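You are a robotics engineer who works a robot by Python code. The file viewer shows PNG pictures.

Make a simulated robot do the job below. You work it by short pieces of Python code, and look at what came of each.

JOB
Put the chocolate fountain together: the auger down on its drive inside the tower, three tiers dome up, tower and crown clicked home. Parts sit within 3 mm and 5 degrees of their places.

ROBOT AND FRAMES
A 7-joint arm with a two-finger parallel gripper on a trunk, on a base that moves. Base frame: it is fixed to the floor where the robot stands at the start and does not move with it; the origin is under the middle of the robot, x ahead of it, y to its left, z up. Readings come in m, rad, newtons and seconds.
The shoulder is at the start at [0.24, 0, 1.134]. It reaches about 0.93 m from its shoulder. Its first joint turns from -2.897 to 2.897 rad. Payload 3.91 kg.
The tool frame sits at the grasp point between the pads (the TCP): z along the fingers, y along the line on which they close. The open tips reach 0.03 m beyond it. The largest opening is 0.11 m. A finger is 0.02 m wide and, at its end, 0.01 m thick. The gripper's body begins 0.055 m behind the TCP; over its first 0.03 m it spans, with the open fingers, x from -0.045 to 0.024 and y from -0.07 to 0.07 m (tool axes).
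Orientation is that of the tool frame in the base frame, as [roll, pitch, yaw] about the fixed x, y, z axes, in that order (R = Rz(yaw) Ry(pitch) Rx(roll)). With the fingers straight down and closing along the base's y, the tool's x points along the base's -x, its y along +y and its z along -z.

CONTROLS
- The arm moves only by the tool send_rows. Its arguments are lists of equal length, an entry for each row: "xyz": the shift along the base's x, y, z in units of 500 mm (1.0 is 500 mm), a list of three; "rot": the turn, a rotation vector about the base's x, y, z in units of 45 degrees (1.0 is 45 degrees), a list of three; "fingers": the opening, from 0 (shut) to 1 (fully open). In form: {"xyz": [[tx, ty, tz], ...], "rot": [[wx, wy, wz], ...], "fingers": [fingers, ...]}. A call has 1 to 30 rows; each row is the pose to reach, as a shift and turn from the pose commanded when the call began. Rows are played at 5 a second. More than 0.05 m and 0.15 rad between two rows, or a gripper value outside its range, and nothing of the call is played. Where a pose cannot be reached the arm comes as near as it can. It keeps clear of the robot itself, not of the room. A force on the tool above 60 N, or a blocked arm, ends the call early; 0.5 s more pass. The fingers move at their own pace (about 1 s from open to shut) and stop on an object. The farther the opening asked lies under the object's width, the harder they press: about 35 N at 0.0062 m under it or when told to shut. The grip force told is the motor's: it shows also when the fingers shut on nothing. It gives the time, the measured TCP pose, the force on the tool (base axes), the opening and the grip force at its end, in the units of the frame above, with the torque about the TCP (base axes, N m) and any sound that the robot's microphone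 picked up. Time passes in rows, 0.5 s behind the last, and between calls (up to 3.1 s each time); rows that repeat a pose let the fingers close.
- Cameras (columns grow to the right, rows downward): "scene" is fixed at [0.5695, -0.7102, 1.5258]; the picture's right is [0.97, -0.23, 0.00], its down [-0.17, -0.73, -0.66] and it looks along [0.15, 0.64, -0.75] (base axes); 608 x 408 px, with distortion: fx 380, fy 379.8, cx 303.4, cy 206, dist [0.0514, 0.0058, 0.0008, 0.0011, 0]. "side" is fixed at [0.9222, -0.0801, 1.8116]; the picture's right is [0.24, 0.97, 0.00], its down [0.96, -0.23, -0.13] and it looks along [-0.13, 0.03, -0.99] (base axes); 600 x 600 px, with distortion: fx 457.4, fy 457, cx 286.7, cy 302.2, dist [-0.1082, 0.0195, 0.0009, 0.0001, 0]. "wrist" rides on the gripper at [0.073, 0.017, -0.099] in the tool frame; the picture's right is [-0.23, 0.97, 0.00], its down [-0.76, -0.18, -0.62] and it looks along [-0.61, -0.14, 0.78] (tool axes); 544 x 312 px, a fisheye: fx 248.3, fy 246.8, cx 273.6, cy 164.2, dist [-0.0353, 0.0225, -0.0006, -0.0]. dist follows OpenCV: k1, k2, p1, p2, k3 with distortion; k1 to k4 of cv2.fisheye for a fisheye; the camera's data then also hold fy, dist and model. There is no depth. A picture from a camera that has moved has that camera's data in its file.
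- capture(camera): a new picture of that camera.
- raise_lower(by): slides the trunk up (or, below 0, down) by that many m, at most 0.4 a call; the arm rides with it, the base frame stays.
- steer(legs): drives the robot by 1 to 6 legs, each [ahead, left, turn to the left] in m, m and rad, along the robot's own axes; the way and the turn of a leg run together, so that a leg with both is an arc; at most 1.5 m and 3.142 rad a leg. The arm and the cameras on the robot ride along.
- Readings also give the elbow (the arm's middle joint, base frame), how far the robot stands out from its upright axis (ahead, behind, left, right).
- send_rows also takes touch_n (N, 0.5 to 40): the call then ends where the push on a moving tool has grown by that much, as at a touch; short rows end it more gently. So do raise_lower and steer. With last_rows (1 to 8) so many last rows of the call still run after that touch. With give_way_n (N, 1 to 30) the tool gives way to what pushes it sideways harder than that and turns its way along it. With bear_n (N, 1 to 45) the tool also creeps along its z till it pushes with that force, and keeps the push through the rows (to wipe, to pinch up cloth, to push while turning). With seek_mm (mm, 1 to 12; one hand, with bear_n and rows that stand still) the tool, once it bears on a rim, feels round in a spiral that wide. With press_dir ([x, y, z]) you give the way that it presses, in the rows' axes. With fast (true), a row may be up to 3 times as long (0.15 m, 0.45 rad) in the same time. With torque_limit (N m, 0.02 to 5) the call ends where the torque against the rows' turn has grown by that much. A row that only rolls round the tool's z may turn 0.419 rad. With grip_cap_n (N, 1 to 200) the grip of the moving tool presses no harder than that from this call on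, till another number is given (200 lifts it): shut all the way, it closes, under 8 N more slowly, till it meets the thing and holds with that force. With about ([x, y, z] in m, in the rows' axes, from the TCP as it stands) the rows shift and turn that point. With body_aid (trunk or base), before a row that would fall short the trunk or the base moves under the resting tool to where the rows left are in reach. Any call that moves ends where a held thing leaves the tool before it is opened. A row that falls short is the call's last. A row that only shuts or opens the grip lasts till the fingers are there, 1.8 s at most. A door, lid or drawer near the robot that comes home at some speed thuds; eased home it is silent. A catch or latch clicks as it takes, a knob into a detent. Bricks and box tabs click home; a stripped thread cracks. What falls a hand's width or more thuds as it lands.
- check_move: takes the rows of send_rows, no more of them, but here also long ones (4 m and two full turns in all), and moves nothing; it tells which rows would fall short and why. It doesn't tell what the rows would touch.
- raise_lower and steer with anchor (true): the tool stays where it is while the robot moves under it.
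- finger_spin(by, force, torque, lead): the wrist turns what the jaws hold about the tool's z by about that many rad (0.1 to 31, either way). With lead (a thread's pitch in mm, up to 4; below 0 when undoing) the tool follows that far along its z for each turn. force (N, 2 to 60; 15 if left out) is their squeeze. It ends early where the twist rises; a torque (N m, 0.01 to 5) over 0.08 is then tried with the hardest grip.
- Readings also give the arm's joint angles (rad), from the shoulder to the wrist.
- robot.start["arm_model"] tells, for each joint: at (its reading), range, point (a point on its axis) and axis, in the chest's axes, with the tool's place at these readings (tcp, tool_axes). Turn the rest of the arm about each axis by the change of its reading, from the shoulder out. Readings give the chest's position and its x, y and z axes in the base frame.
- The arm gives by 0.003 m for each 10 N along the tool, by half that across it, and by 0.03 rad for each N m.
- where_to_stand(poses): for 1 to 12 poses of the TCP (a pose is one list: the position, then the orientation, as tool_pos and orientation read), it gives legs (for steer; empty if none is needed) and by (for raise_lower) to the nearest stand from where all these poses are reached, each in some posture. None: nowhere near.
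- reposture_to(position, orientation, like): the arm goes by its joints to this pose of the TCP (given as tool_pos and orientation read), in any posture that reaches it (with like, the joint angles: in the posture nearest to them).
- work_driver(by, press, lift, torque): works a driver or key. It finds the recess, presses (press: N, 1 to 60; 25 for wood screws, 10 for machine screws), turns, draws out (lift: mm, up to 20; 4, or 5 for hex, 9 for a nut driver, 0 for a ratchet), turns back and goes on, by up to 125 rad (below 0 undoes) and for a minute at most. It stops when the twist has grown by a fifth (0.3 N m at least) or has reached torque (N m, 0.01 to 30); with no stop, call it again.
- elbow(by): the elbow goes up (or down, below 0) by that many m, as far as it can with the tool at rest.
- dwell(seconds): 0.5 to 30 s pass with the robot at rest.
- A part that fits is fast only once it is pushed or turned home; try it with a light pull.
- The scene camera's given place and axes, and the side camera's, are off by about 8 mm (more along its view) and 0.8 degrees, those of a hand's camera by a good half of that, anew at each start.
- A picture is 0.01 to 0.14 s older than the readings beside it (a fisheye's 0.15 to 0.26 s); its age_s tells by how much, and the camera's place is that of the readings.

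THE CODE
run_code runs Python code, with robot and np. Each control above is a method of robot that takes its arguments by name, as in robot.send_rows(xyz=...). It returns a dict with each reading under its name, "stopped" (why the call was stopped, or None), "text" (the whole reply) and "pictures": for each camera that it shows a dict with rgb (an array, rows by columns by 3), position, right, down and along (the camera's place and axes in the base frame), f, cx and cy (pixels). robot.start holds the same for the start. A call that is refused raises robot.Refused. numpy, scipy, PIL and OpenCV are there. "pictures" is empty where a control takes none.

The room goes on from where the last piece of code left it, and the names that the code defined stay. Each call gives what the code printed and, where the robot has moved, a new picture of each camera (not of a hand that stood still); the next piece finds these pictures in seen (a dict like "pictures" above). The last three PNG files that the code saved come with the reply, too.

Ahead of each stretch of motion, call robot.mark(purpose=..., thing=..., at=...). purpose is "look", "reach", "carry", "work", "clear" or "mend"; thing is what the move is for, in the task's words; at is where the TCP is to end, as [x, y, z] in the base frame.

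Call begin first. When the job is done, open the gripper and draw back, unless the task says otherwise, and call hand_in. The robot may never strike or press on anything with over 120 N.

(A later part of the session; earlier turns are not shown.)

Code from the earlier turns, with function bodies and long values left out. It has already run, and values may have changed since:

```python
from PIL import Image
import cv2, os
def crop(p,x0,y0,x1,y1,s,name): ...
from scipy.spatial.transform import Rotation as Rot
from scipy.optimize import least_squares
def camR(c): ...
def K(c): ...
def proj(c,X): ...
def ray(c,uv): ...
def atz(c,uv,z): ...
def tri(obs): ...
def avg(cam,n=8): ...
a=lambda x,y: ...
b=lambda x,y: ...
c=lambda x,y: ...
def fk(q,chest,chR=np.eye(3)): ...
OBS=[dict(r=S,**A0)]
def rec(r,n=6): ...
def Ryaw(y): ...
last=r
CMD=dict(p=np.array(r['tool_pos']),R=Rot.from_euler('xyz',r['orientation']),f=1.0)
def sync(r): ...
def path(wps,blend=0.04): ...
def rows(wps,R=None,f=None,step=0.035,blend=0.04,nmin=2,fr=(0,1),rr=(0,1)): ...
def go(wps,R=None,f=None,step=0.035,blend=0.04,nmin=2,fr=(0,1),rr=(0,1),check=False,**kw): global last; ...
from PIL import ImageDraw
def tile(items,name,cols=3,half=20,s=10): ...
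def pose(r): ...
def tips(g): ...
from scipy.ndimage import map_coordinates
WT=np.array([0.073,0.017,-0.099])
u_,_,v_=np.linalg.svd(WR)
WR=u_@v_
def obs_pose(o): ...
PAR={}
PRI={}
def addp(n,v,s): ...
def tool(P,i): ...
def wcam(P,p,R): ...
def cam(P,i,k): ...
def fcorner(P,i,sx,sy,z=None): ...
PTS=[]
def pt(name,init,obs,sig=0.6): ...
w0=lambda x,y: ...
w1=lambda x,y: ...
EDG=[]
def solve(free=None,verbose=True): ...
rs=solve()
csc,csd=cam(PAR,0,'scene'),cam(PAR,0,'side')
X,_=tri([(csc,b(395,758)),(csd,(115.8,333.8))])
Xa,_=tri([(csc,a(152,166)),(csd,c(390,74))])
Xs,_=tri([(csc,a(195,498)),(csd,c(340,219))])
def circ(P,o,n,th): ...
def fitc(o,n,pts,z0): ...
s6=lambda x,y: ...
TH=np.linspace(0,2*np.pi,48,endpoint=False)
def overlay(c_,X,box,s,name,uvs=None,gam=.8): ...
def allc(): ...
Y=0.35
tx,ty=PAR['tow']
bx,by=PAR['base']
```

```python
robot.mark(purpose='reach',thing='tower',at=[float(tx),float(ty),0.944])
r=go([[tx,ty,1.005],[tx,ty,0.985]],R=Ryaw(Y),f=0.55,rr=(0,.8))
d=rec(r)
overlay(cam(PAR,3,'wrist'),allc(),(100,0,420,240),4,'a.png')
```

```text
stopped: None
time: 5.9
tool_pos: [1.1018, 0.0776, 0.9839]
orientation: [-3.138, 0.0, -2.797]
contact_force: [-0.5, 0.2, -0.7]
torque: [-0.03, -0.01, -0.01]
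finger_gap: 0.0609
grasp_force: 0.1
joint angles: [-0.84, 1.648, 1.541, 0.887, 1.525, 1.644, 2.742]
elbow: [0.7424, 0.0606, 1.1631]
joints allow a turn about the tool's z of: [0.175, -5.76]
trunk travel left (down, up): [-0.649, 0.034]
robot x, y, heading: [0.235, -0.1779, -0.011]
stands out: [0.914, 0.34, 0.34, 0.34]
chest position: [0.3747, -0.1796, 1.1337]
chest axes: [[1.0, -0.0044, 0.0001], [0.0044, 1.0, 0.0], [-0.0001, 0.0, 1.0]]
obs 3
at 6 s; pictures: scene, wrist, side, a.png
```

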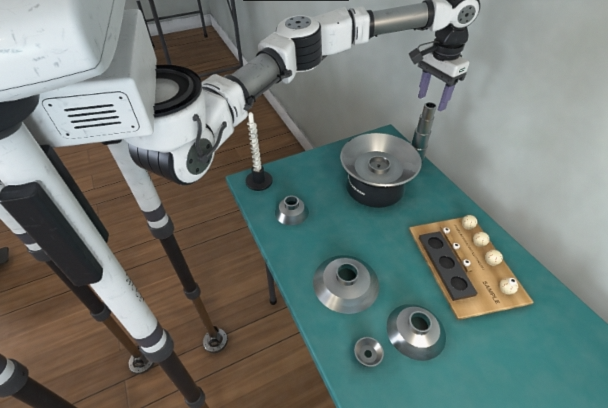

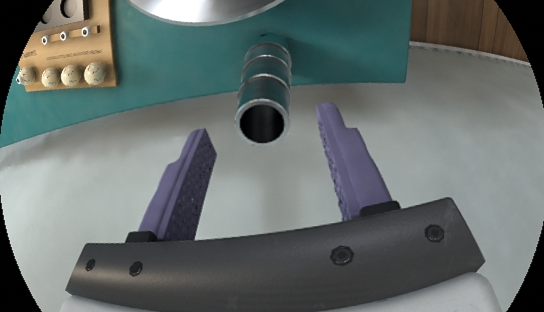

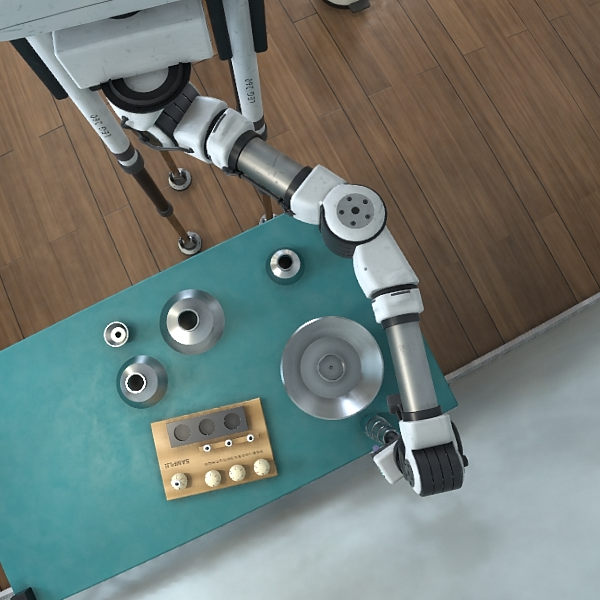

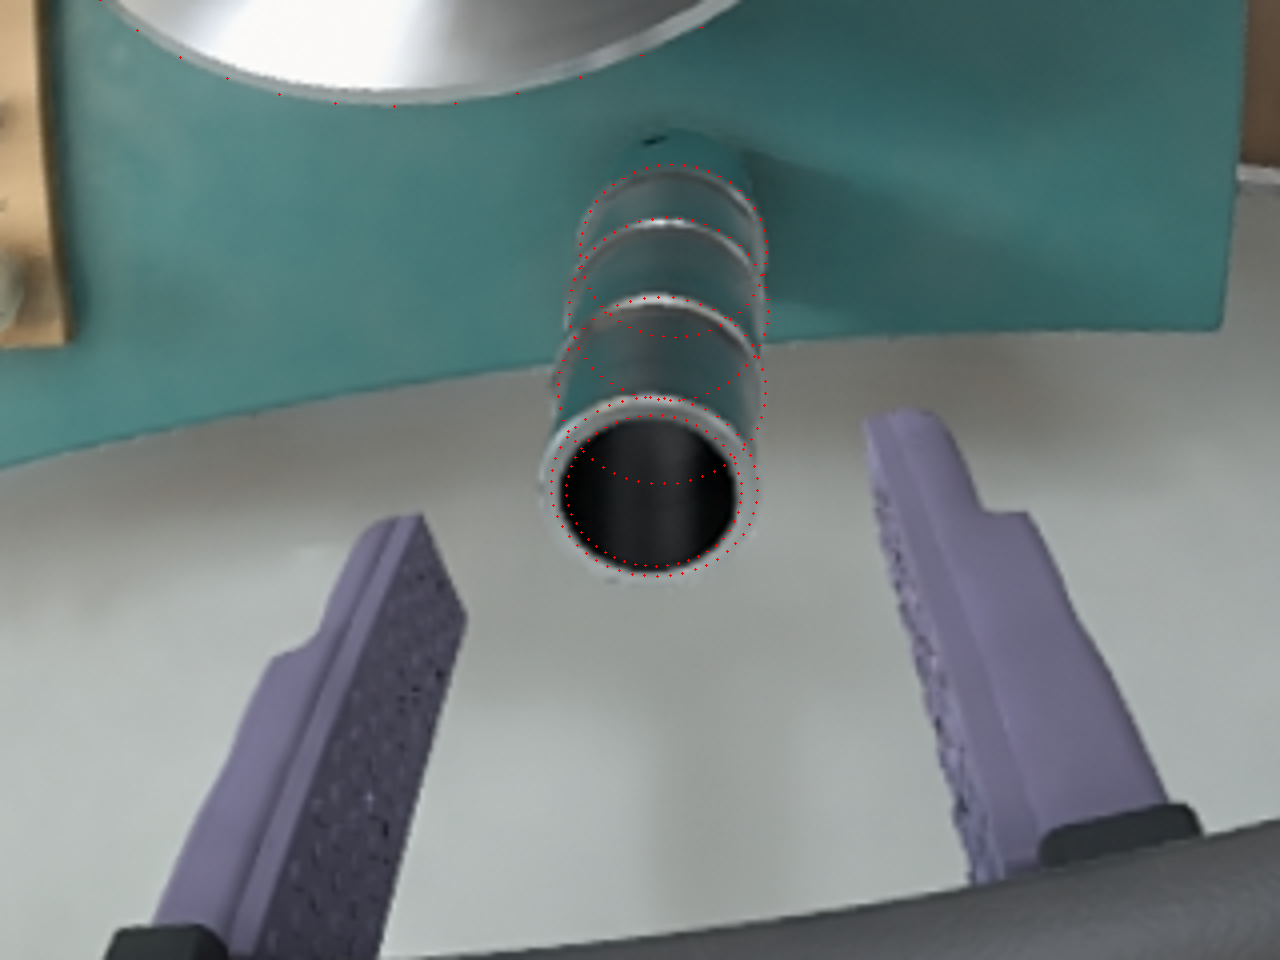

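```python
from scipy.ndimage import gaussian_filter1d, binary_dilation
def edge_search(img,uv,nn,w=2.0,pol=0,thr=4):
    t=np.arange(-w-1.5,w+1.51,.125);tg=np.c_[-nn[:,1],nn[:,0]]
    prof=0
    for o_ in(-.7,0,.7):
        q=uv[:,None,:]+t[None,:,None]*nn[:,None,:]+o_*tg[:,None,:]
        prof=prof+np.stack([map_coordinates(img[...,ch],[q[...,1],q[...,0]],order=1,mode='nearest') for ch in range(3)],-1)/3
    g=gaussian_filter1d(prof,4,axis=1,order=1)*8
    m=np.linalg.norm(g,axis=2)/1.73 if pol==0 else pol*g.mean(2)
    ins=np.abs(t)<=w;m=m[:,ins];t=t[ins];j=m.argmax(1);ok=(j>0)&(j<len(t)-1)&(m.max(1)>thr)
    return uv+t[j][:,None]*nn,ok
def wmask(img):
    r_,g_,b_=img[...,0],img[...,1],img[...,2]
    m=((b_-g_>9)&(r_-g_>2)).astype(np.uint8);m=cv2.morphologyEx(m,cv2.MORPH_OPEN,np.ones((5,5)))>0
    yy,xx=np.mgrid[:312,:544]
    m|=yy>np.interp(xx,[0,85,200,300,450,544],[330,238,238,226,195,240])
    m|=np.hypot(xx-273.6,yy-164.2)>268
    return binary_dilation(m,iterations=4)
def add_edges(i,k,fn,ts,name,w=1.8,pol=0,sig=.5,thr=4,mask=True,store=True):
    c_=cam(PAR,i,k);uv=proj(c_,fn(PAR,ts));tg=proj(c_,fn(PAR,ts+1e-4))-uv;tg/=np.linalg.norm(tg,axis=1)[:,None];nn=np.c_[-tg[:,1],tg[:,0]]
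    H,W=c_['rgb'].shape[:2];q,ok=edge_search(c_['rgb'],uv,nn,w,pol,thr)
    ok&=(uv[:,0]>3)&(uv[:,0]<W-4)&(uv[:,1]>3)&(uv[:,1]<H-4)
    if k=='wrist' and mask:
        if 'mask' not in OBS[i]: OBS[i]['mask']=wmask(c_['rgb'])
        ok&=~OBS[i]['mask'][np.clip(uv[:,1],0,H-1).astype(int),np.clip(uv[:,0],0,W-1).astype(int)]
    if ok.sum()>2 and store: EDG.append((i,k,(lambda P,t=ts[ok]:fn(P,t)),q[ok],nn[ok],sig,name))
    return q[ok]
def add_circ(i,k,o,n,half=180,pol=0,far=False,**kw):
    c_=cam(PAR,i,k);v=c_['position'][:2]-PAR[o][:2];a0=np.arctan2(v[1],v[0])+(np.pi if far else 0)
    L=np.linalg.norm(np.diff(proj(c_,circ(PAR,o,n,TH)),axis=0),axis=1).sum()*half/180
    ts=a0+np.radians(np.linspace(-half,half,int(np.clip(L/4,8,70)),endpoint=False))
    return add_edges(i,k,lambda P,t:circ(P,o,n,t),ts,o+'.'+n,pol=pol,**kw)
def add_fing(i,lines):
    for sx,sy in lines: add_edges(i,'wrist',lambda P,t,sx=sx,sy=sy:fcorner(P,i,sx,sy,t),np.linspace(-.012,.026,10),f'fl{sx}{sy}',mask=False,sig=.4)
pt('c2',None,[(3,'wrist',w1(1222,331))],.8);pt('m_tow',None,[(3,'wrist',w1(648,497))],1)
for sx,sy,uv in[(1,-1,w1(422,514)),(-1,-1,w1(468,619)),(1,1,w1(863,417))]:
    PTS.append((3,'wrist',(lambda P,a=sx,b=sy:fcorner(P,3,a,b)),np.array(uv),.5,'f'))
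PTS[:]=[q for q in PTS if q[5]!='b1']
solve(['t3'],False)
def build():
    EDG.clear()
    for i,k in[(0,'scene'),(0,'side'),(1,'wrist'),(2,'wrist')]:
        add_circ(i,k,'base','floor',w=1.5);add_circ(i,k,'base','rim',w=1.5,sig=.8)
        if k!='scene': add_circ(i,k,'base','si',w=1.2,pol=1)
        for o in('big','mid','small'):
            hf=180 if k=='side' else 110
            add_circ(i,k,o,'rim',hf,sig=.7);add_circ(i,k,o,'sh',hf,w=1.5)
            if i!=2: add_circ(i,k,o,'ti',pol=1,w=1.2)
        add_circ(i,k,'crown','rim',w=1.2,sig=.8)
    for o in('big','mid'): add_circ(0,'wrist',o,'sh',100,w=1.5);add_circ(0,'wrist',o,'rim',100,w=1.5,sig=.7)
    for i,k in[(0,'scene'),(0,'side'),(2,'wrist'),(3,'wrist')]: add_circ(i,k,'tow','ti',pol=1,w=2 if i==3 else 1.3)
    add_circ(0,'side','stand','rim',pol=1,sig=.8);add_circ(0,'wrist','stand','rim',70,pol=1,sig=.8);add_circ(0,'scene','stand','rim',90,far=True,pol=1,sig=.8)
    add_fing(2,[(1,-1),(-1,-1),(1,1),(-1,1)]);add_fing(3,[(1,-1),(-1,-1),(-1,1)])
import time
for it in range(2):
    t0=time.time();build();rs=solve([n for n in PAR if n not in('b1','base.so','tow.to','tow.s1','tow.s2','tow.s3')],it==1);print(time.time()-t0)
for q,e in zip(EDG,rs[len(PTS):]): print(q[6],q[0],q[1],len(e),'%.2f %.2f'%(np.median(e)*q[5],e.std()*q[5]),end=' | ')
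p,R=tool(PAR,3);print('\ntool',p,'tower in tool',R.inv().apply(np.r_[PAR['tow'],PAR['tow.ti'][0]]-p))
overlay(cam(PAR,3,'wrist'),allc(),(170,20,370,200),6,'a.png',np.vstack([q[3] for q in EDG if q[0]==3]))
```

```text
3.551295518875122
cost 124.481535283593 1475
wrist [-0.0061  0.0045  0.0114 -0.002  -0.0051 -0.0021] +- [0.2 0.2 1.  1.5 1.7 1.3]
scene [ 0.0021  0.0045  0.0067  0.0079 -0.     -0.0014] +- [2.5 3.  2.7 2.7 2.4 1.8]
side [-0.0034 -0.0022 -0.0021  0.0041  0.0005  0.0006] +- [3.  2.4 2.1 2.5 3.1 1.5]
fing [0.0098 0.0297 0.0003] +- [0.  1.  0.1]
c1 [0.5303 0.1618 0.7323] +- [2.6 3.3 5.6]
c2 [1.1123 0.2893 0.7347] +- [1.8 2.5 4.2]
m_sock [0.9513 0.0108 0.8277] +- [1.2 1.  2.5]
m_tow [1.1009 0.0765 0.9475] +- [1.5 0.7 2.2]
m_small [ 0.6942 -0.0284  0.7847] +- [1.6 1.7 2.8]
m_big [ 0.7738 -0.274   0.783 ] +- [1.4 1.8 2.5]
m_mid [ 0.8841 -0.4199  0.7819] +- [1.5 2.  2.4]
t0 [ 0.0003  0.0003 -0.0001  0.0008 -0.0005  0.0002] +- [0.6 0.6 0.6 1.1 1.2 1.1]
t1 [ 0.0004  0.0009 -0.     -0.0001 -0.0004  0.0015] +- [0.5 0.5 0.5 1.  1.1 0.9]
t2 [-0.0004 -0.0009  0.0007 -0.0009  0.0007 -0.0005] +- [0.5 0.4 0.5 1.  1.2 1. ]
base [0.9508 0.0106] +- [0.6 0.5]
tow [1.1011 0.0765] +- [0.8 0.5]
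small [ 0.6946 -0.0285] +- [0.8 0.8]
big [ 0.7734 -0.2743] +- [0.8 1.1]
mid [ 0.884  -0.4195] +- [0.9 1.5]
crown [ 0.7641 -0.4481] +- [1.1 1.6]
stand [0.6252 0.1125] +- [0.9 0.8]
base.rim [0.849  0.1079] +- [1.4 0.3]
base.floor [0.8176 0.0659] +- [1.4 0.2]
base.si [0.8321 0.0268] +- [1.4 0.1]
tow.ti [0.948  0.0127] +- [1.3 0.1]
big.rim [0.7374 0.0779] +- [1.7 0.3]
big.sh [0.7604 0.0545] +- [1.6 0.2]
big.ti [0.7836 0.0218] +- [1.6 0.2]
mid.rim [0.7371 0.0619] +- [1.8 0.2]
mid.sh [0.76   0.0444] +- [1.7 0.2]
mid.ti [0.7833 0.0188] +- [1.7 0.2]
small.rim [0.7379 0.047 ] +- [1.9 0.3]
small.sh [0.7609 0.0348] +- [1.8 0.2]
small.ti [0.7838 0.0158] +- [1.8 0.3]
crown.rim [0.7647 0.0294] +- [1.8 0.3]
stand.rim [0.7412 0.0402] +- [1.8 0.4]
t3 [-0.0002 -0.0003 -0.0006 -0.0002  0.0002  0.0001] +- [0.6 0.5 0.6 1.3 1.3 1.3]
2.9583001136779785
base.floor 0 scene 24 -0.12 0.35 | base.rim 0 scene 52 -0.01 0.19 | big.rim 0 scene 29 -0.05 0.14 | big.sh 0 scene 20 0.01 0.12 | big.ti 0 scene 13 -0.02 0.08 | mid.rim 0 scene 27 0.03 0.13 | mid.sh 0 scene 19 -0.06 0.25 | mid.ti 0 scene 13 -0.04 0.08 | small.rim 0 scene 13 0.03 0.16 | small.sh 0 scene 10 -0.04 0.19 | small.ti 0 scene 8 0.31 0.14 | crown.rim 0 scene 22 -0.05 0.29 | base.floor 0 side 42 0.05 0.17 | base.rim 0 side 64 -0.04 0.40 | base.si 0 side 18 0.03 0.23 | big.rim 0 side 50 0.01 0.17 | big.sh 0 side 35 0.02 0.18 | big.ti 0 side 14 -0.05 0.19 | mid.rim 0 side 39 -0.06 0.10 | mid.sh 0 side 29 0.04 0.13 | mid.ti 0 side 12 0.09 0.18 | small.rim 0 side 22 0.02 0.09 | small.sh 0 side 22 0.01 0.09 | small.ti 0 side 10 -0.17 0.14 | crown.rim 0 side 18 -0.15 0.12 | base.floor 1 wrist 51 0.01 0.15 | base.rim 1 wrist 67 -0.00 0.42 | base.si 1 wrist 22 0.14 0.25 | big.rim 1 wrist 28 -0.02 0.25 | big.sh 1 wrist 21 0.04 0.20 | big.ti 1 wrist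 14 0.09 0.11 | mid.rim 1 wrist 16 -0.02 0.44 | mid.sh 1 wrist 12 0.02 0.12 | mid.ti 1 wrist 9 -0.02 0.36 | small.rim 1 wrist 10 0.02 0.12 | small.sh 1 wrist 7 -0.04 0.10 | crown.rim 1 wrist 9 0.29 0.34 | base.floor 2 wrist 54 0.00 0.25 | base.rim 2 wrist 37 -0.10 0.57 | base.si 2 wrist 30 -0.10 0.30 | big.rim 2 wrist 16 0.01 0.18 | big.sh 2 wrist 14 -0.05 0.17 | mid.rim 2 wrist 17 -0.01 0.12 | mid.sh 2 wrist 12 -0.05 0.44 | big.sh 0 wrist 13 0.01 0.18 | big.rim 0 wrist 13 0.14 0.14 | mid.sh 0 wrist 6 0.03 0.21 | mid.rim 0 wrist 8 -0.05 0.10 | tow.ti 0 scene 8 0.18 0.13 | tow.ti 0 side 10 0.04 0.08 | tow.ti 2 wrist 16 0.17 0.26 | tow.ti 3 wrist 31 -0.02 0.11 | stand.rim 0 side 22 -0.05 0.26 | stand.rim 0 wrist 12 -0.05 0.25 | stand.rim 0 scene 8 -0.25 0.42 | fl1-1 2 wrist 10 -0.23 0.18 | fl-1-1 2 wrist 10 0.03 0.12 | fl11 2 wrist 9 -0.33 0.08 | fl-11 2 wrist 10 0.02 0.13 | fl1-1 3 wrist 10 0.10 0.12 | fl-1-1 3 wrist 10 0.16 0.14 | fl-11 3 wrist 10 0.24 0.18 | 
tool [1.1012 0.0773 0.9841] tower in tool [ 0.0004 -0.0006  0.0361]
at 6 s; pictures: a.png
```

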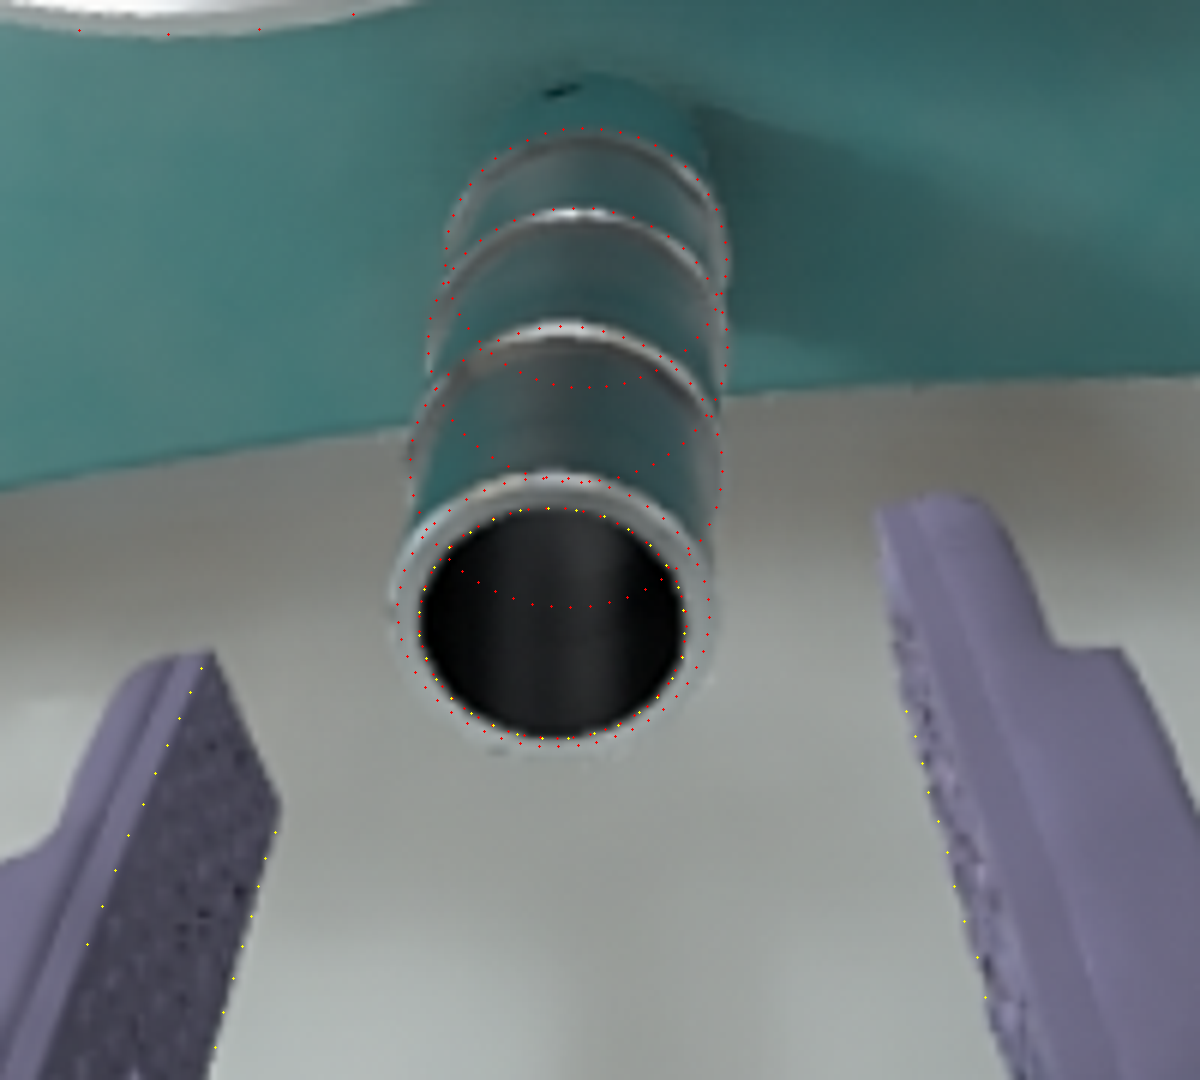

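```python
def grip(f,n=1,**kw):
    global last
    r=robot.send_rows(xyz=[[0,0,0]]*n,rot=[[0,0,0]]*n,fingers=[f]*n,**kw);CMD['f']=f;last=r
    print('stopped:',r['stopped']);print(r['text']);return r
tx,ty=PAR['tow'];bx,by=PAR['base']
r=go([[tx,ty+.0002,0.9462]],f=0.40,step=.015)
r=grip(0.0)
d=rec(r)
overlay(cam(PAR,4,'wrist'),allc(),(170,20,370,230),6,'a.png')
```

```text
stopped: None
time: 7.6
tool_pos: [1.102, 0.079, 0.944]
orientation: [-3.138, 0.0, -2.788]
contact_force: [-0.7, -0.6, -0.5]
torque: [0.01, 0.02, 0.02]
finger_gap: 0.043
grasp_force: 0.0
joint angles: [-0.846, 1.595, 1.567, 0.904, 1.55, 1.59, 2.726]
elbow: [0.7409, 0.0645, 1.1428]
joints allow a turn about the tool's z of: [0.175, -5.76]
trunk travel left (down, up): [-0.649, 0.034]
robot x, y, heading: [0.2351, -0.1779, -0.011]
stands out: [0.914, 0.34, 0.34, 0.34]
chest position: [0.3749, -0.1796, 1.1337]
chest axes: [[1.0, -0.0045, 0.0], [0.0045, 1.0, 0.0], [0.0, 0.0, 1.0]]
stopped: None
time: 8.2
tool_pos: [1.102, 0.0789, 0.9441]
orientation: [-3.138, 0.0, -2.788]
contact_force: [0.7, 0.8, 0.3]
mean force: [0.01, -0.29, -0.01]
torque: [0.01, 0.01, -0.02]
finger_gap: 0.0315
grasp_force: 34.4
joint angles: [-0.846, 1.597, 1.567, 0.904, 1.55, 1.59, 2.726]
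elbow: [0.7409, 0.0645, 1.1428]
joints allow a turn about the tool's z of: [0.175, -5.76]
trunk travel left (down, up): [-0.649, 0.034]
robot x, y, heading: [0.235, -0.1779, -0.011]
stands out: [0.914, 0.34, 0.34, 0.34]
chest position: [0.3748, -0.1796, 1.1337]
chest axes: [[1.0, -0.0045, 0.0], [0.0045, 1.0, 0.0], [0.0, 0.0, 1.0]]
obs 4
at 8 s; pictures: scene, wrist, side, a.png
```

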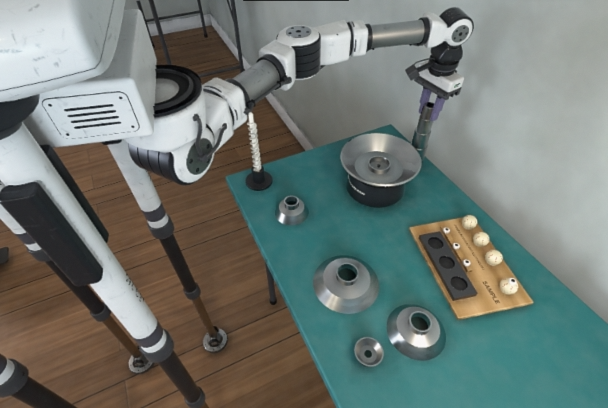

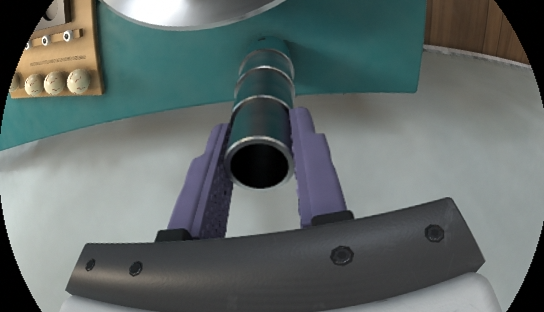

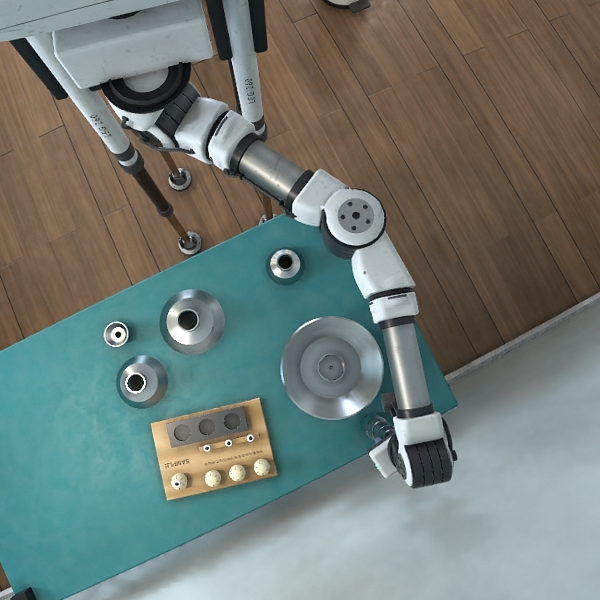

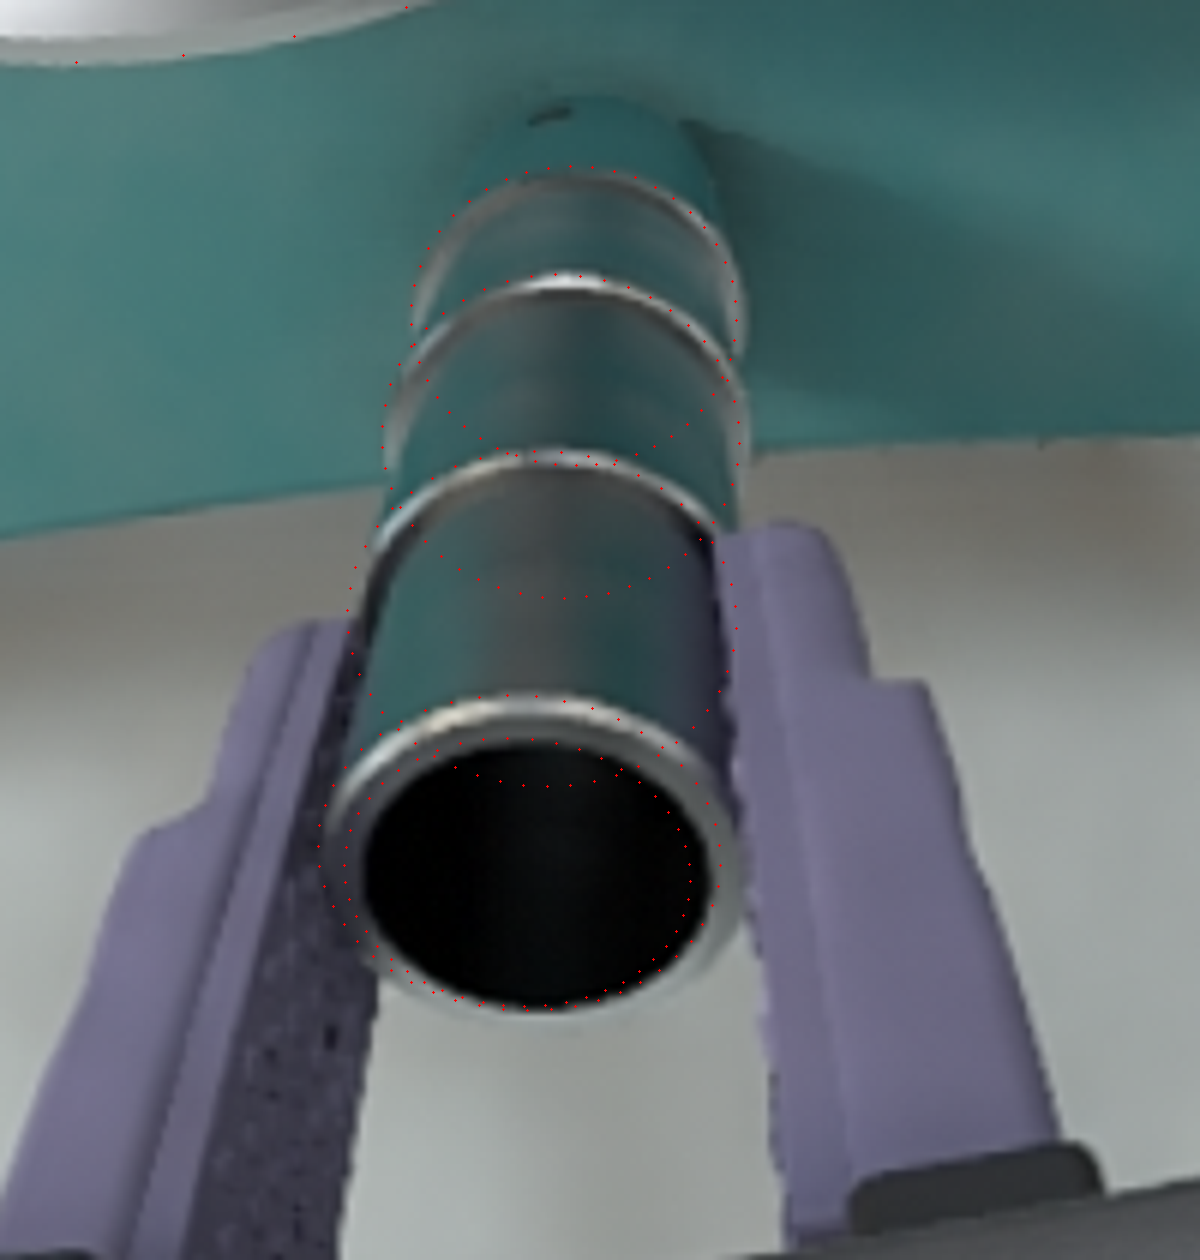

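```python
robot.mark(purpose='carry',thing='tower',at=[float(bx),float(by),1.027])
r=go([[tx,ty,1.09],[bx,by,1.09],[bx,by,1.049]],step=.028,blend=[.035,.04])
d=rec(r)
basec=lambda:np.vstack([circ(PAR,'base',n,TH) for n in('rim','floor','si')])
overlay(cam(PAR,5,'wrist'),basec(),(170,0,370,200),6,'a.png')
overlay(cam(PAR,5,'scene'),basec(),(330,60,430,200),8,'b.png')
```

```text
stopped: None
time: 11.5
tool_pos: [0.9515, 0.0104, 1.0582]
orientation: [-3.136, 0.007, -2.788]
contact_force: [1.6, 1.8, 16.3]
torque: [-0.05, -0.01, 0.01]
finger_gap: 0.0316
grasp_force: 34.8
joint angles: [-1.251, 1.742, 1.395, 1.695, 1.377, 1.712, 2.309]
elbow: [0.6195, 0.1454, 1.2006]
joints allow a turn about the tool's z of: [0.698, -4.363]
trunk travel left (down, up): [-0.649, 0.034]
robot x, y, heading: [0.2351, -0.1779, -0.011]
stands out: [0.764, 0.34, 0.392, 0.34]
chest position: [0.3743, -0.1799, 1.1345]
chest axes: [[1.0, -0.0044, 0.0014], [0.0044, 1.0, 0.0003], [-0.0014, -0.0003, 1.0]]
obs 5
at 12 s; pictures: scene, wrist, side, a.png, b.png
```

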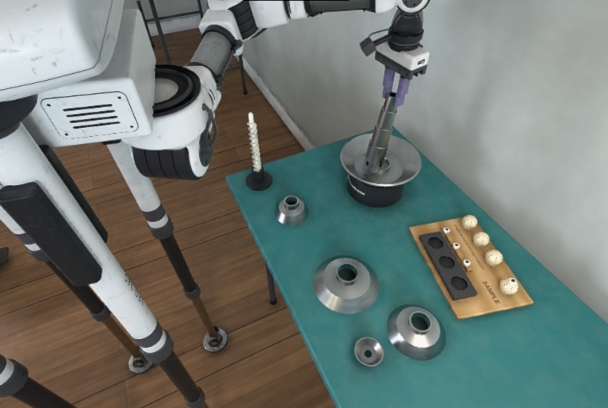

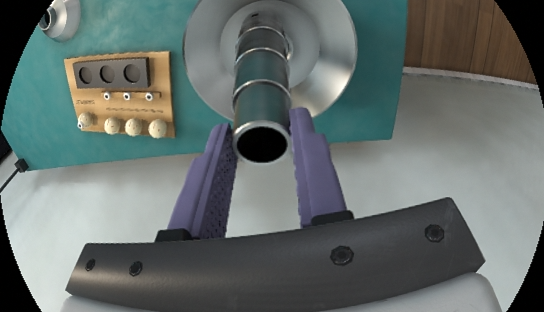

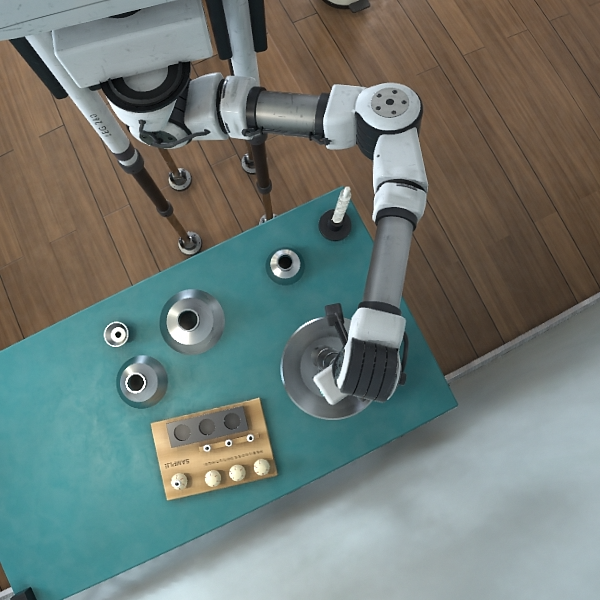

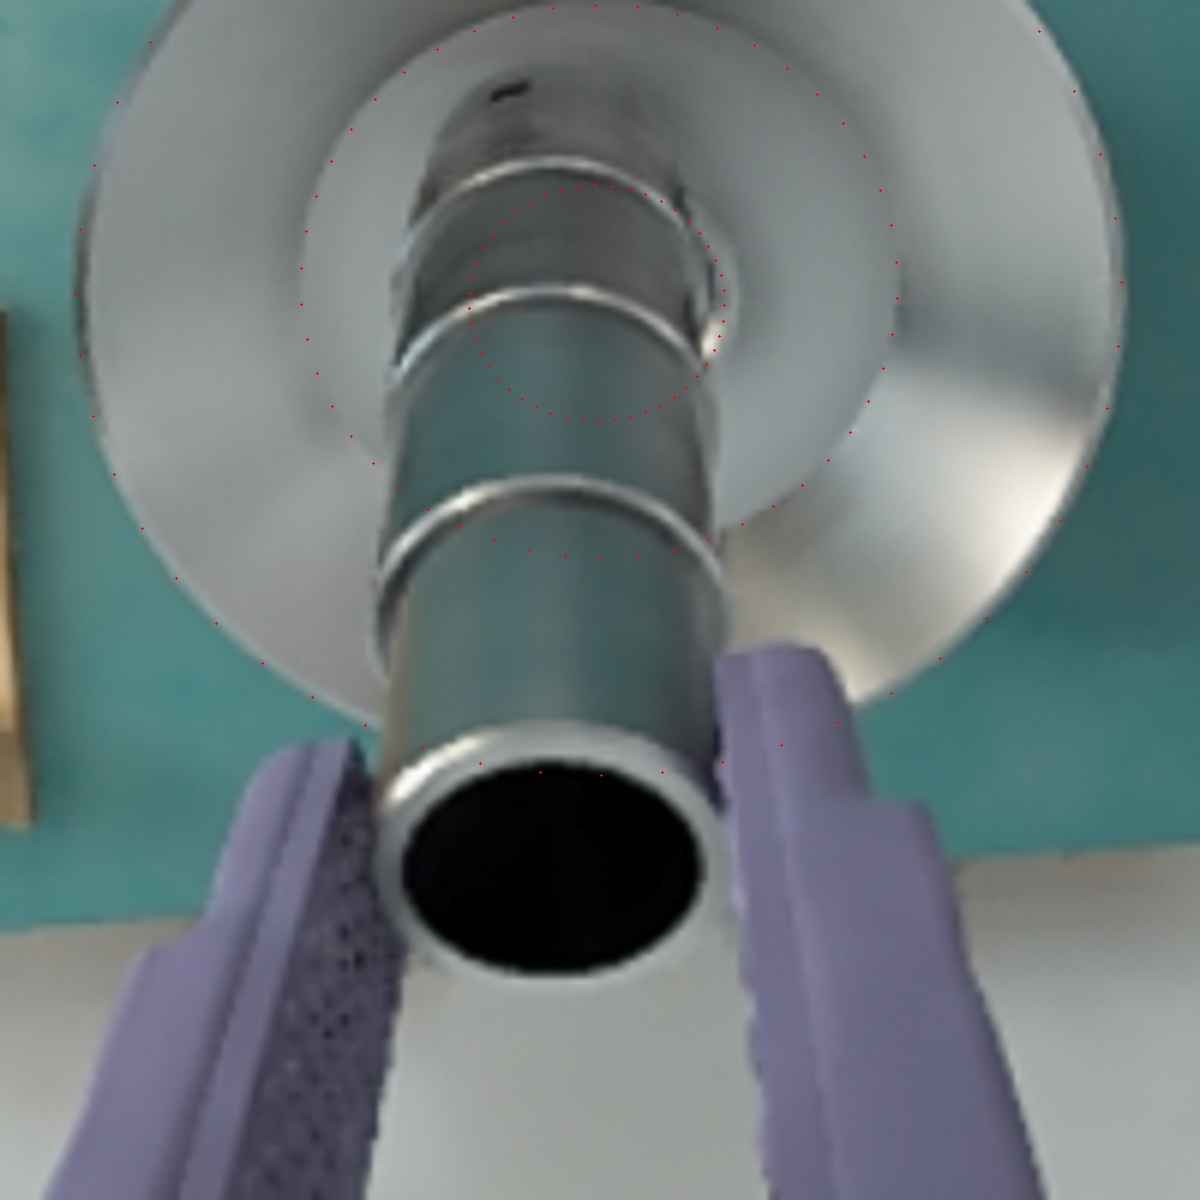

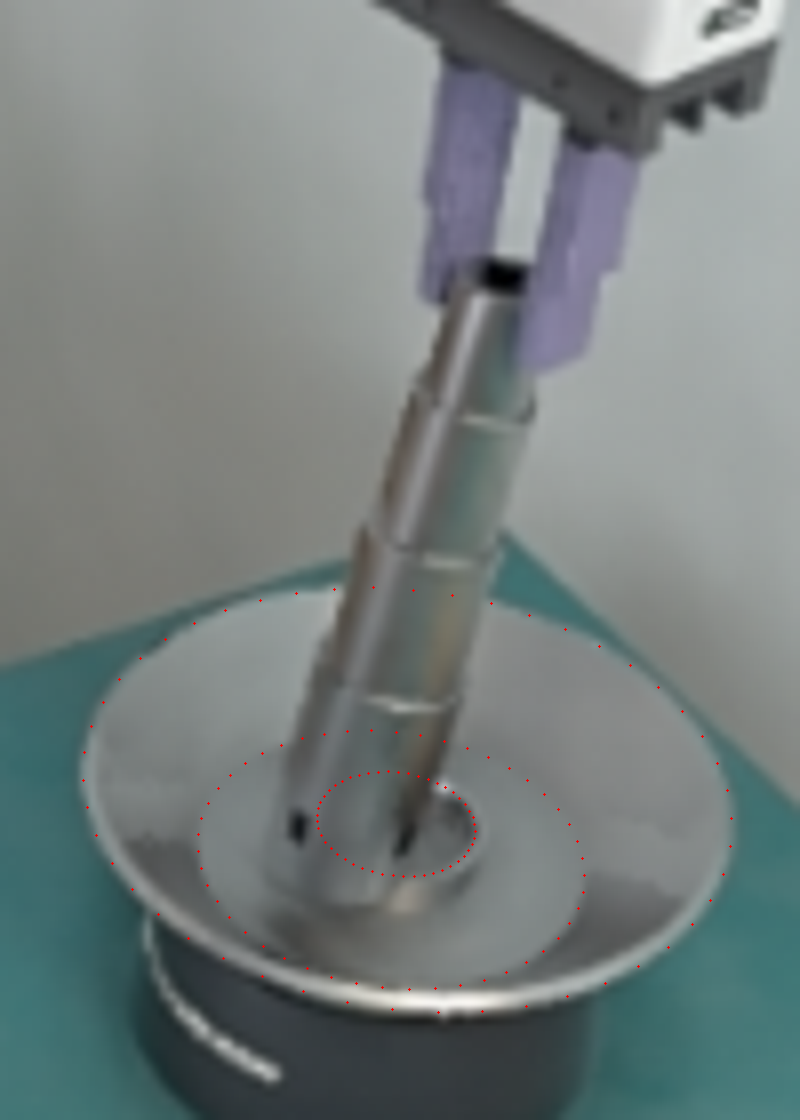

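```python
def ring3(c0,ax,r_,th):
    ax=ax/np.linalg.norm(ax);e1=np.array([1.,0,0]);e1=e1-ax*(e1@ax);e1/=np.linalg.norm(e1);e2=np.cross(ax,e1)
    return c0+r_*(np.outer(np.cos(th),e1)+np.outer(np.sin(th),e2))
def tcam(i):
    c_=wcam(PAR,np.zeros(3),Rot.identity());c_['rgb']=OBS[i]['wrist']['rgb'];return c_
TF=np.linspace(0,2*np.pi,720)
def cdist(c_,X,uv):
    U=proj(c_,X);uv=np.array(uv,float);D=uv[:,None]-U[None];j=np.linalg.norm(D,axis=2).argmin(1)
    tg=np.gradient(U,axis=0)[j];tg/=np.linalg.norm(tg,axis=1)[:,None];D=D[np.arange(len(j)),j];return D[:,0]*tg[:,1]-D[:,1]*tg[:,0]
g4=lambda L:[(170+x/6-.5,20+y/6-.5) for x,y in L];g5=lambda L:[(170+x/6-.5,y/6-.5) for x,y in L]
M4=dict(ti=g4([(363,870),(711,875),(535,742),(540,1010)]),s3=g4([(378,540),(450,478),(555,450),(650,472),(718,530)]),s2=g4([(385,440),(430,330),(570,273),(690,320),(751,440)]),s1=g4([(413,320),(460,215),(580,170),(690,212),(747,310)]))
M3=dict(ti=g4([(419,620),(685,625),(550,509),(552,739)]),s3=g4([(405,455),(450,372),(565,321),(670,360),(722,450)]),s2=g4([(426,350),(480,250),(580,208),(680,250),(727,340)]),s1=g4([(445,250),(490,168),(590,130),(690,175),(731,255)]))
M5=dict(ti=g5([(403,865),(705,870),(555,762),(555,975)]),s3=g5([(376,600),(440,512),(560,476),(670,510),(729,610)]),s2=g5([(385,410),(440,322),(555,283),(660,318),(718,420)]),s1=g5([(391,290),(450,190),(555,154),(660,192),(712,290)]))
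def fit_tower(i,M,dims=None):
    c_=tcam(i)
    def f(x):
        if dims is None:
            ax=tool(PAR,i)[1].inv().apply([0,0,-1.]);D=dict(ti=(0,.0127),s3=x[3:5],s2=x[5:7],s1=x[7:9])
        else: ax=np.r_[x[3:5],1];ax/=np.linalg.norm(ax);D=dims
        return np.concatenate([cdist(c_,ring3(x[:3]+ax*D[n][0],ax,D[n][1],TF),M[n]) for n in M])
    s=least_squares(f,[0,0,.01,.036,.018,.083,.0217,.133,.0247] if dims is None else [0,0,.01,0,0],x_scale=1e-3,diff_step=1e-3);print(i,s.x,np.abs(s.fun).max());return s.x
x3=fit_tower(3,M3);x4=fit_tower(4,M4)
TD=dict(ti=(0,.0127),s3=x3[3:5],s2=x3[5:7],s1=x3[7:9])
fit_tower(4,M4,TD);x5=fit_tower(5,M5,TD)
p,R=tool(PAR,5);ax=R.apply(np.r_[x5[3:5],1]);ax/=np.linalg.norm(ax);top=p+R.apply(x5[:3]);print(top,ax,'foot',top+ax*.212,PAR['base'])
XT=np.vstack([ring3(top+ax*h,ax,r_,TH) for h,r_ in list(TD.values())+[(.212,.0247)]])
overlay(cam(PAR,5,'scene'),XT,(345,70,425,190),10,'a.png')
overlay(cam(PAR,5,'side'),XT,(290,325,370,405),12,'b.png')
crop(OBS[2]['wrist'],180,20,245,85,14,'c.png')
```

```text
3 [ 0.0531  0.0169 -0.0843  0.0302  0.0039  0.0394  0.0045  0.0495  0.0051] 19.393806379320168
4 [ 0.0014 -0.0002 -0.0039  0.0374  0.0185  0.0828  0.022   0.1299  0.0249] 0.6052648725132768
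4 [ 0.07    0.0098 -0.0835 -0.4623  0.1858] 29.553226408324633
5 [ 0.0288  0.0096 -0.0371  0.4948  0.0893] 27.095915760770644
[0.9207 0.0097 1.0956] [-0.4344 -0.0812 -0.897 ] foot [ 0.8286 -0.0075  0.9054] [0.9508 0.0106]
at 12 s; pictures: a.png, b.png, c.png
```

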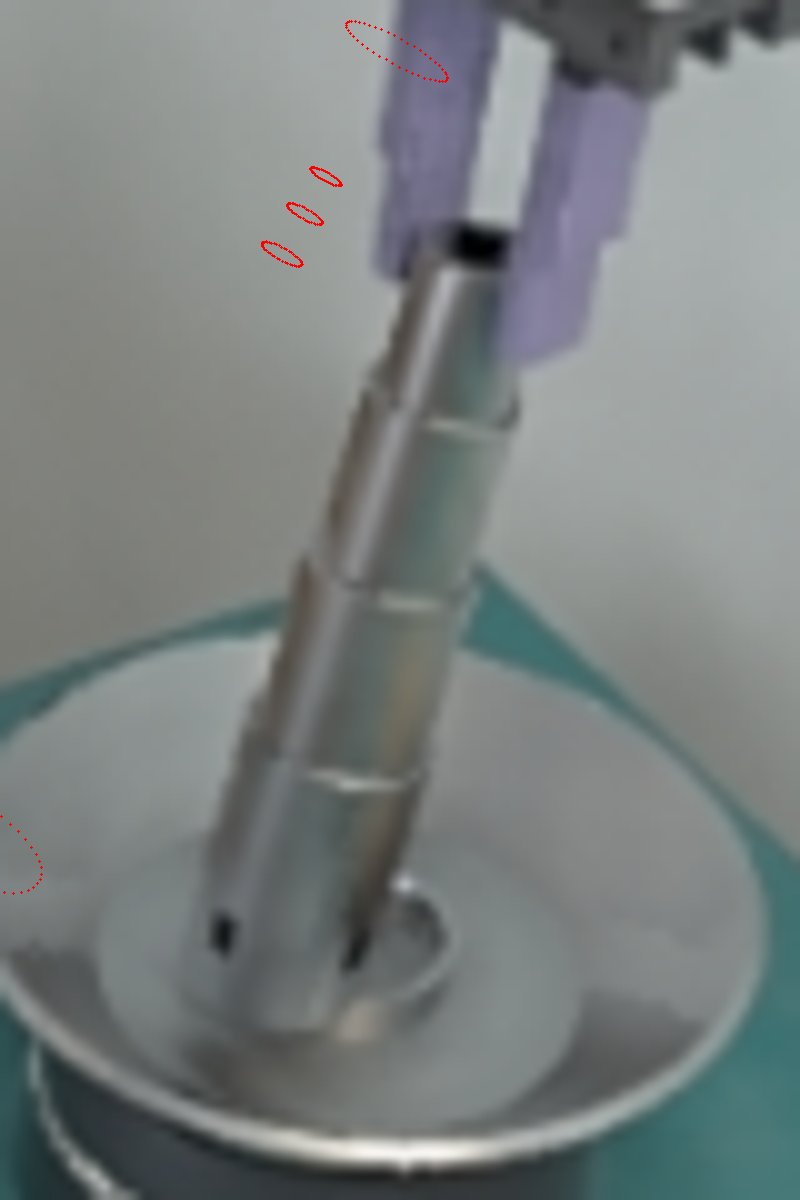

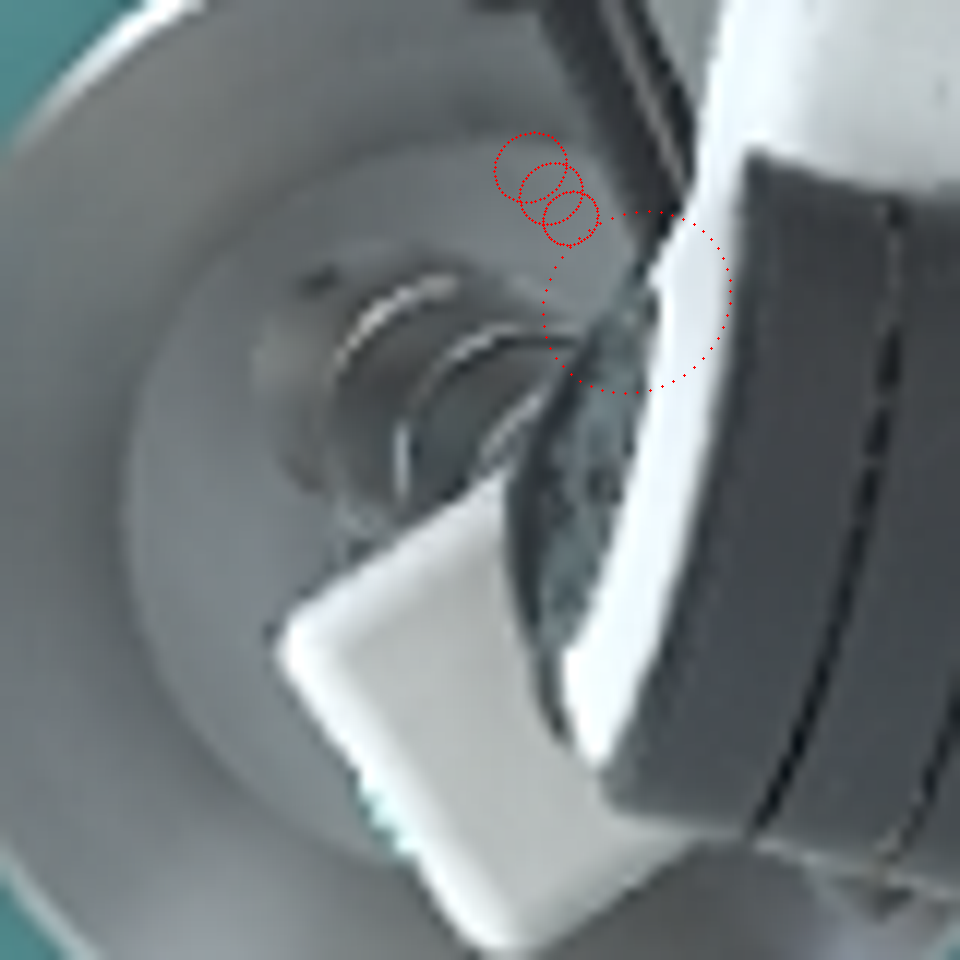

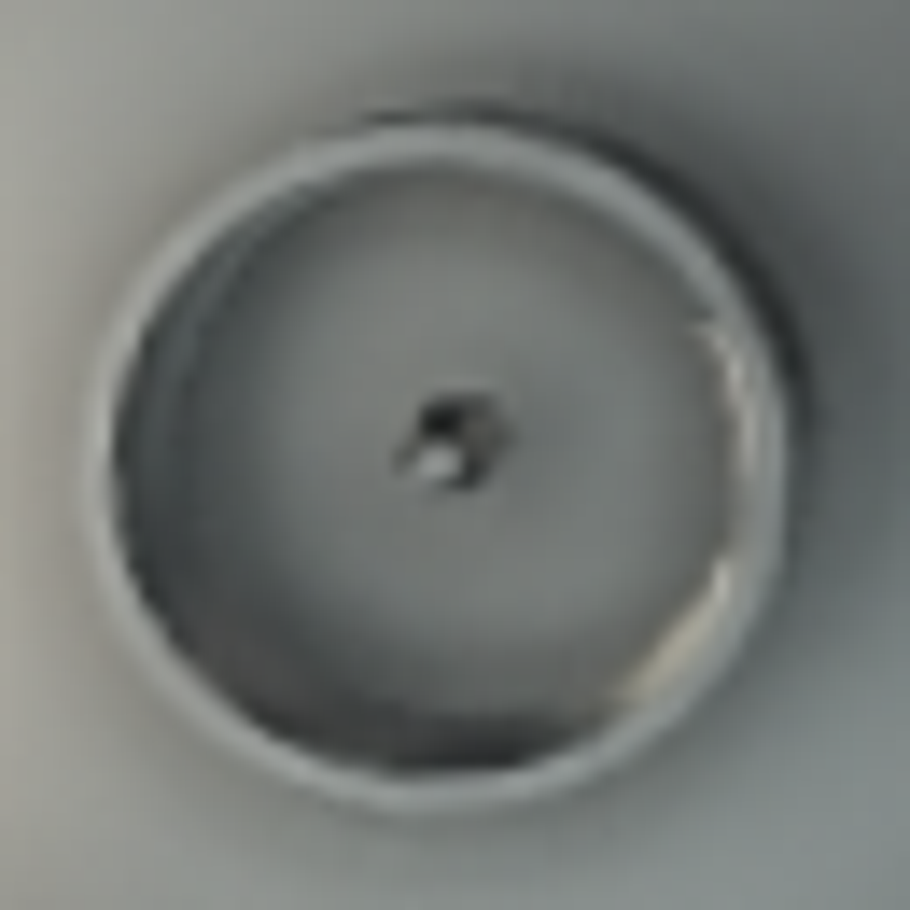

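```python
TD=dict(ti=(0,.0127),s3=x4[3:5],s2=x4[5:7],s1=x4[7:9])
def fit_held(i,M,D,x0):
    c_=tcam(i)
    def f(x):
        ax=np.r_[x[3:5],1];ax/=np.linalg.norm(ax)
        return np.concatenate([cdist(c_,ring3(x[:3]+ax*D[n][0],ax,D[n][1],TF),M[n]) for n in M])
    s=least_squares(f,np.array(x0,float),x_scale=[1e-3]*3+[1e-2]*2,bounds=(np.array(x0)-[.02,.02,.03,.3,.3],np.array(x0)+[.02,.02,.03,.3,.3]));print(i,s.x,np.abs(s.fun).max());return s.x
fit_held(4,M4,TD,[0,0,-.004,0,0]);x5=fit_held(5,M5,TD,[0,0,.014,.1,0])
p,R=tool(PAR,5);ax=R.apply(np.r_[x5[3:5],1]);ax/=np.linalg.norm(ax);top=p+R.apply(x5[:3]);print(top,ax,'foot',top+ax*.212,PAR['base'])
XT=np.vstack([ring3(top+ax*h,ax,r_,TH) for h,r_ in list(TD.values())+[(.212,.0247)]])
overlay(cam(PAR,5,'scene'),XT,(345,70,425,190),10,'a.png')
overlay(cam(PAR,5,'side'),XT,(290,325,370,405),12,'b.png')
overlay(cam(PAR,5,'wrist'),XT,(170,0,370,200),6,'c.png')
print('pin',tri([(cam(PAR,2,'wrist'),(180+440/14-.5,20+462/14-.5)),(cam(PAR,1,'wrist'),w1(628,560))]))
```

```text
4 [ 0.0013 -0.     -0.0039  0.0019 -0.0002] 0.4054911628918202
5 [-0.0019 -0.0002  0.0175  0.1783  0.0012] 0.6362869127342955
[0.9534 0.011  1.0412] [-0.1563 -0.0629 -0.9857] foot [ 0.9203 -0.0023  0.8322] [0.9508 0.0106]
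pin (array([0.9512, 0.0101, 0.8243]), [array([ 0.2, -0.1]), array([-0.1,  0.1])])
at 12 s; pictures: a.png, b.png, c.png
```

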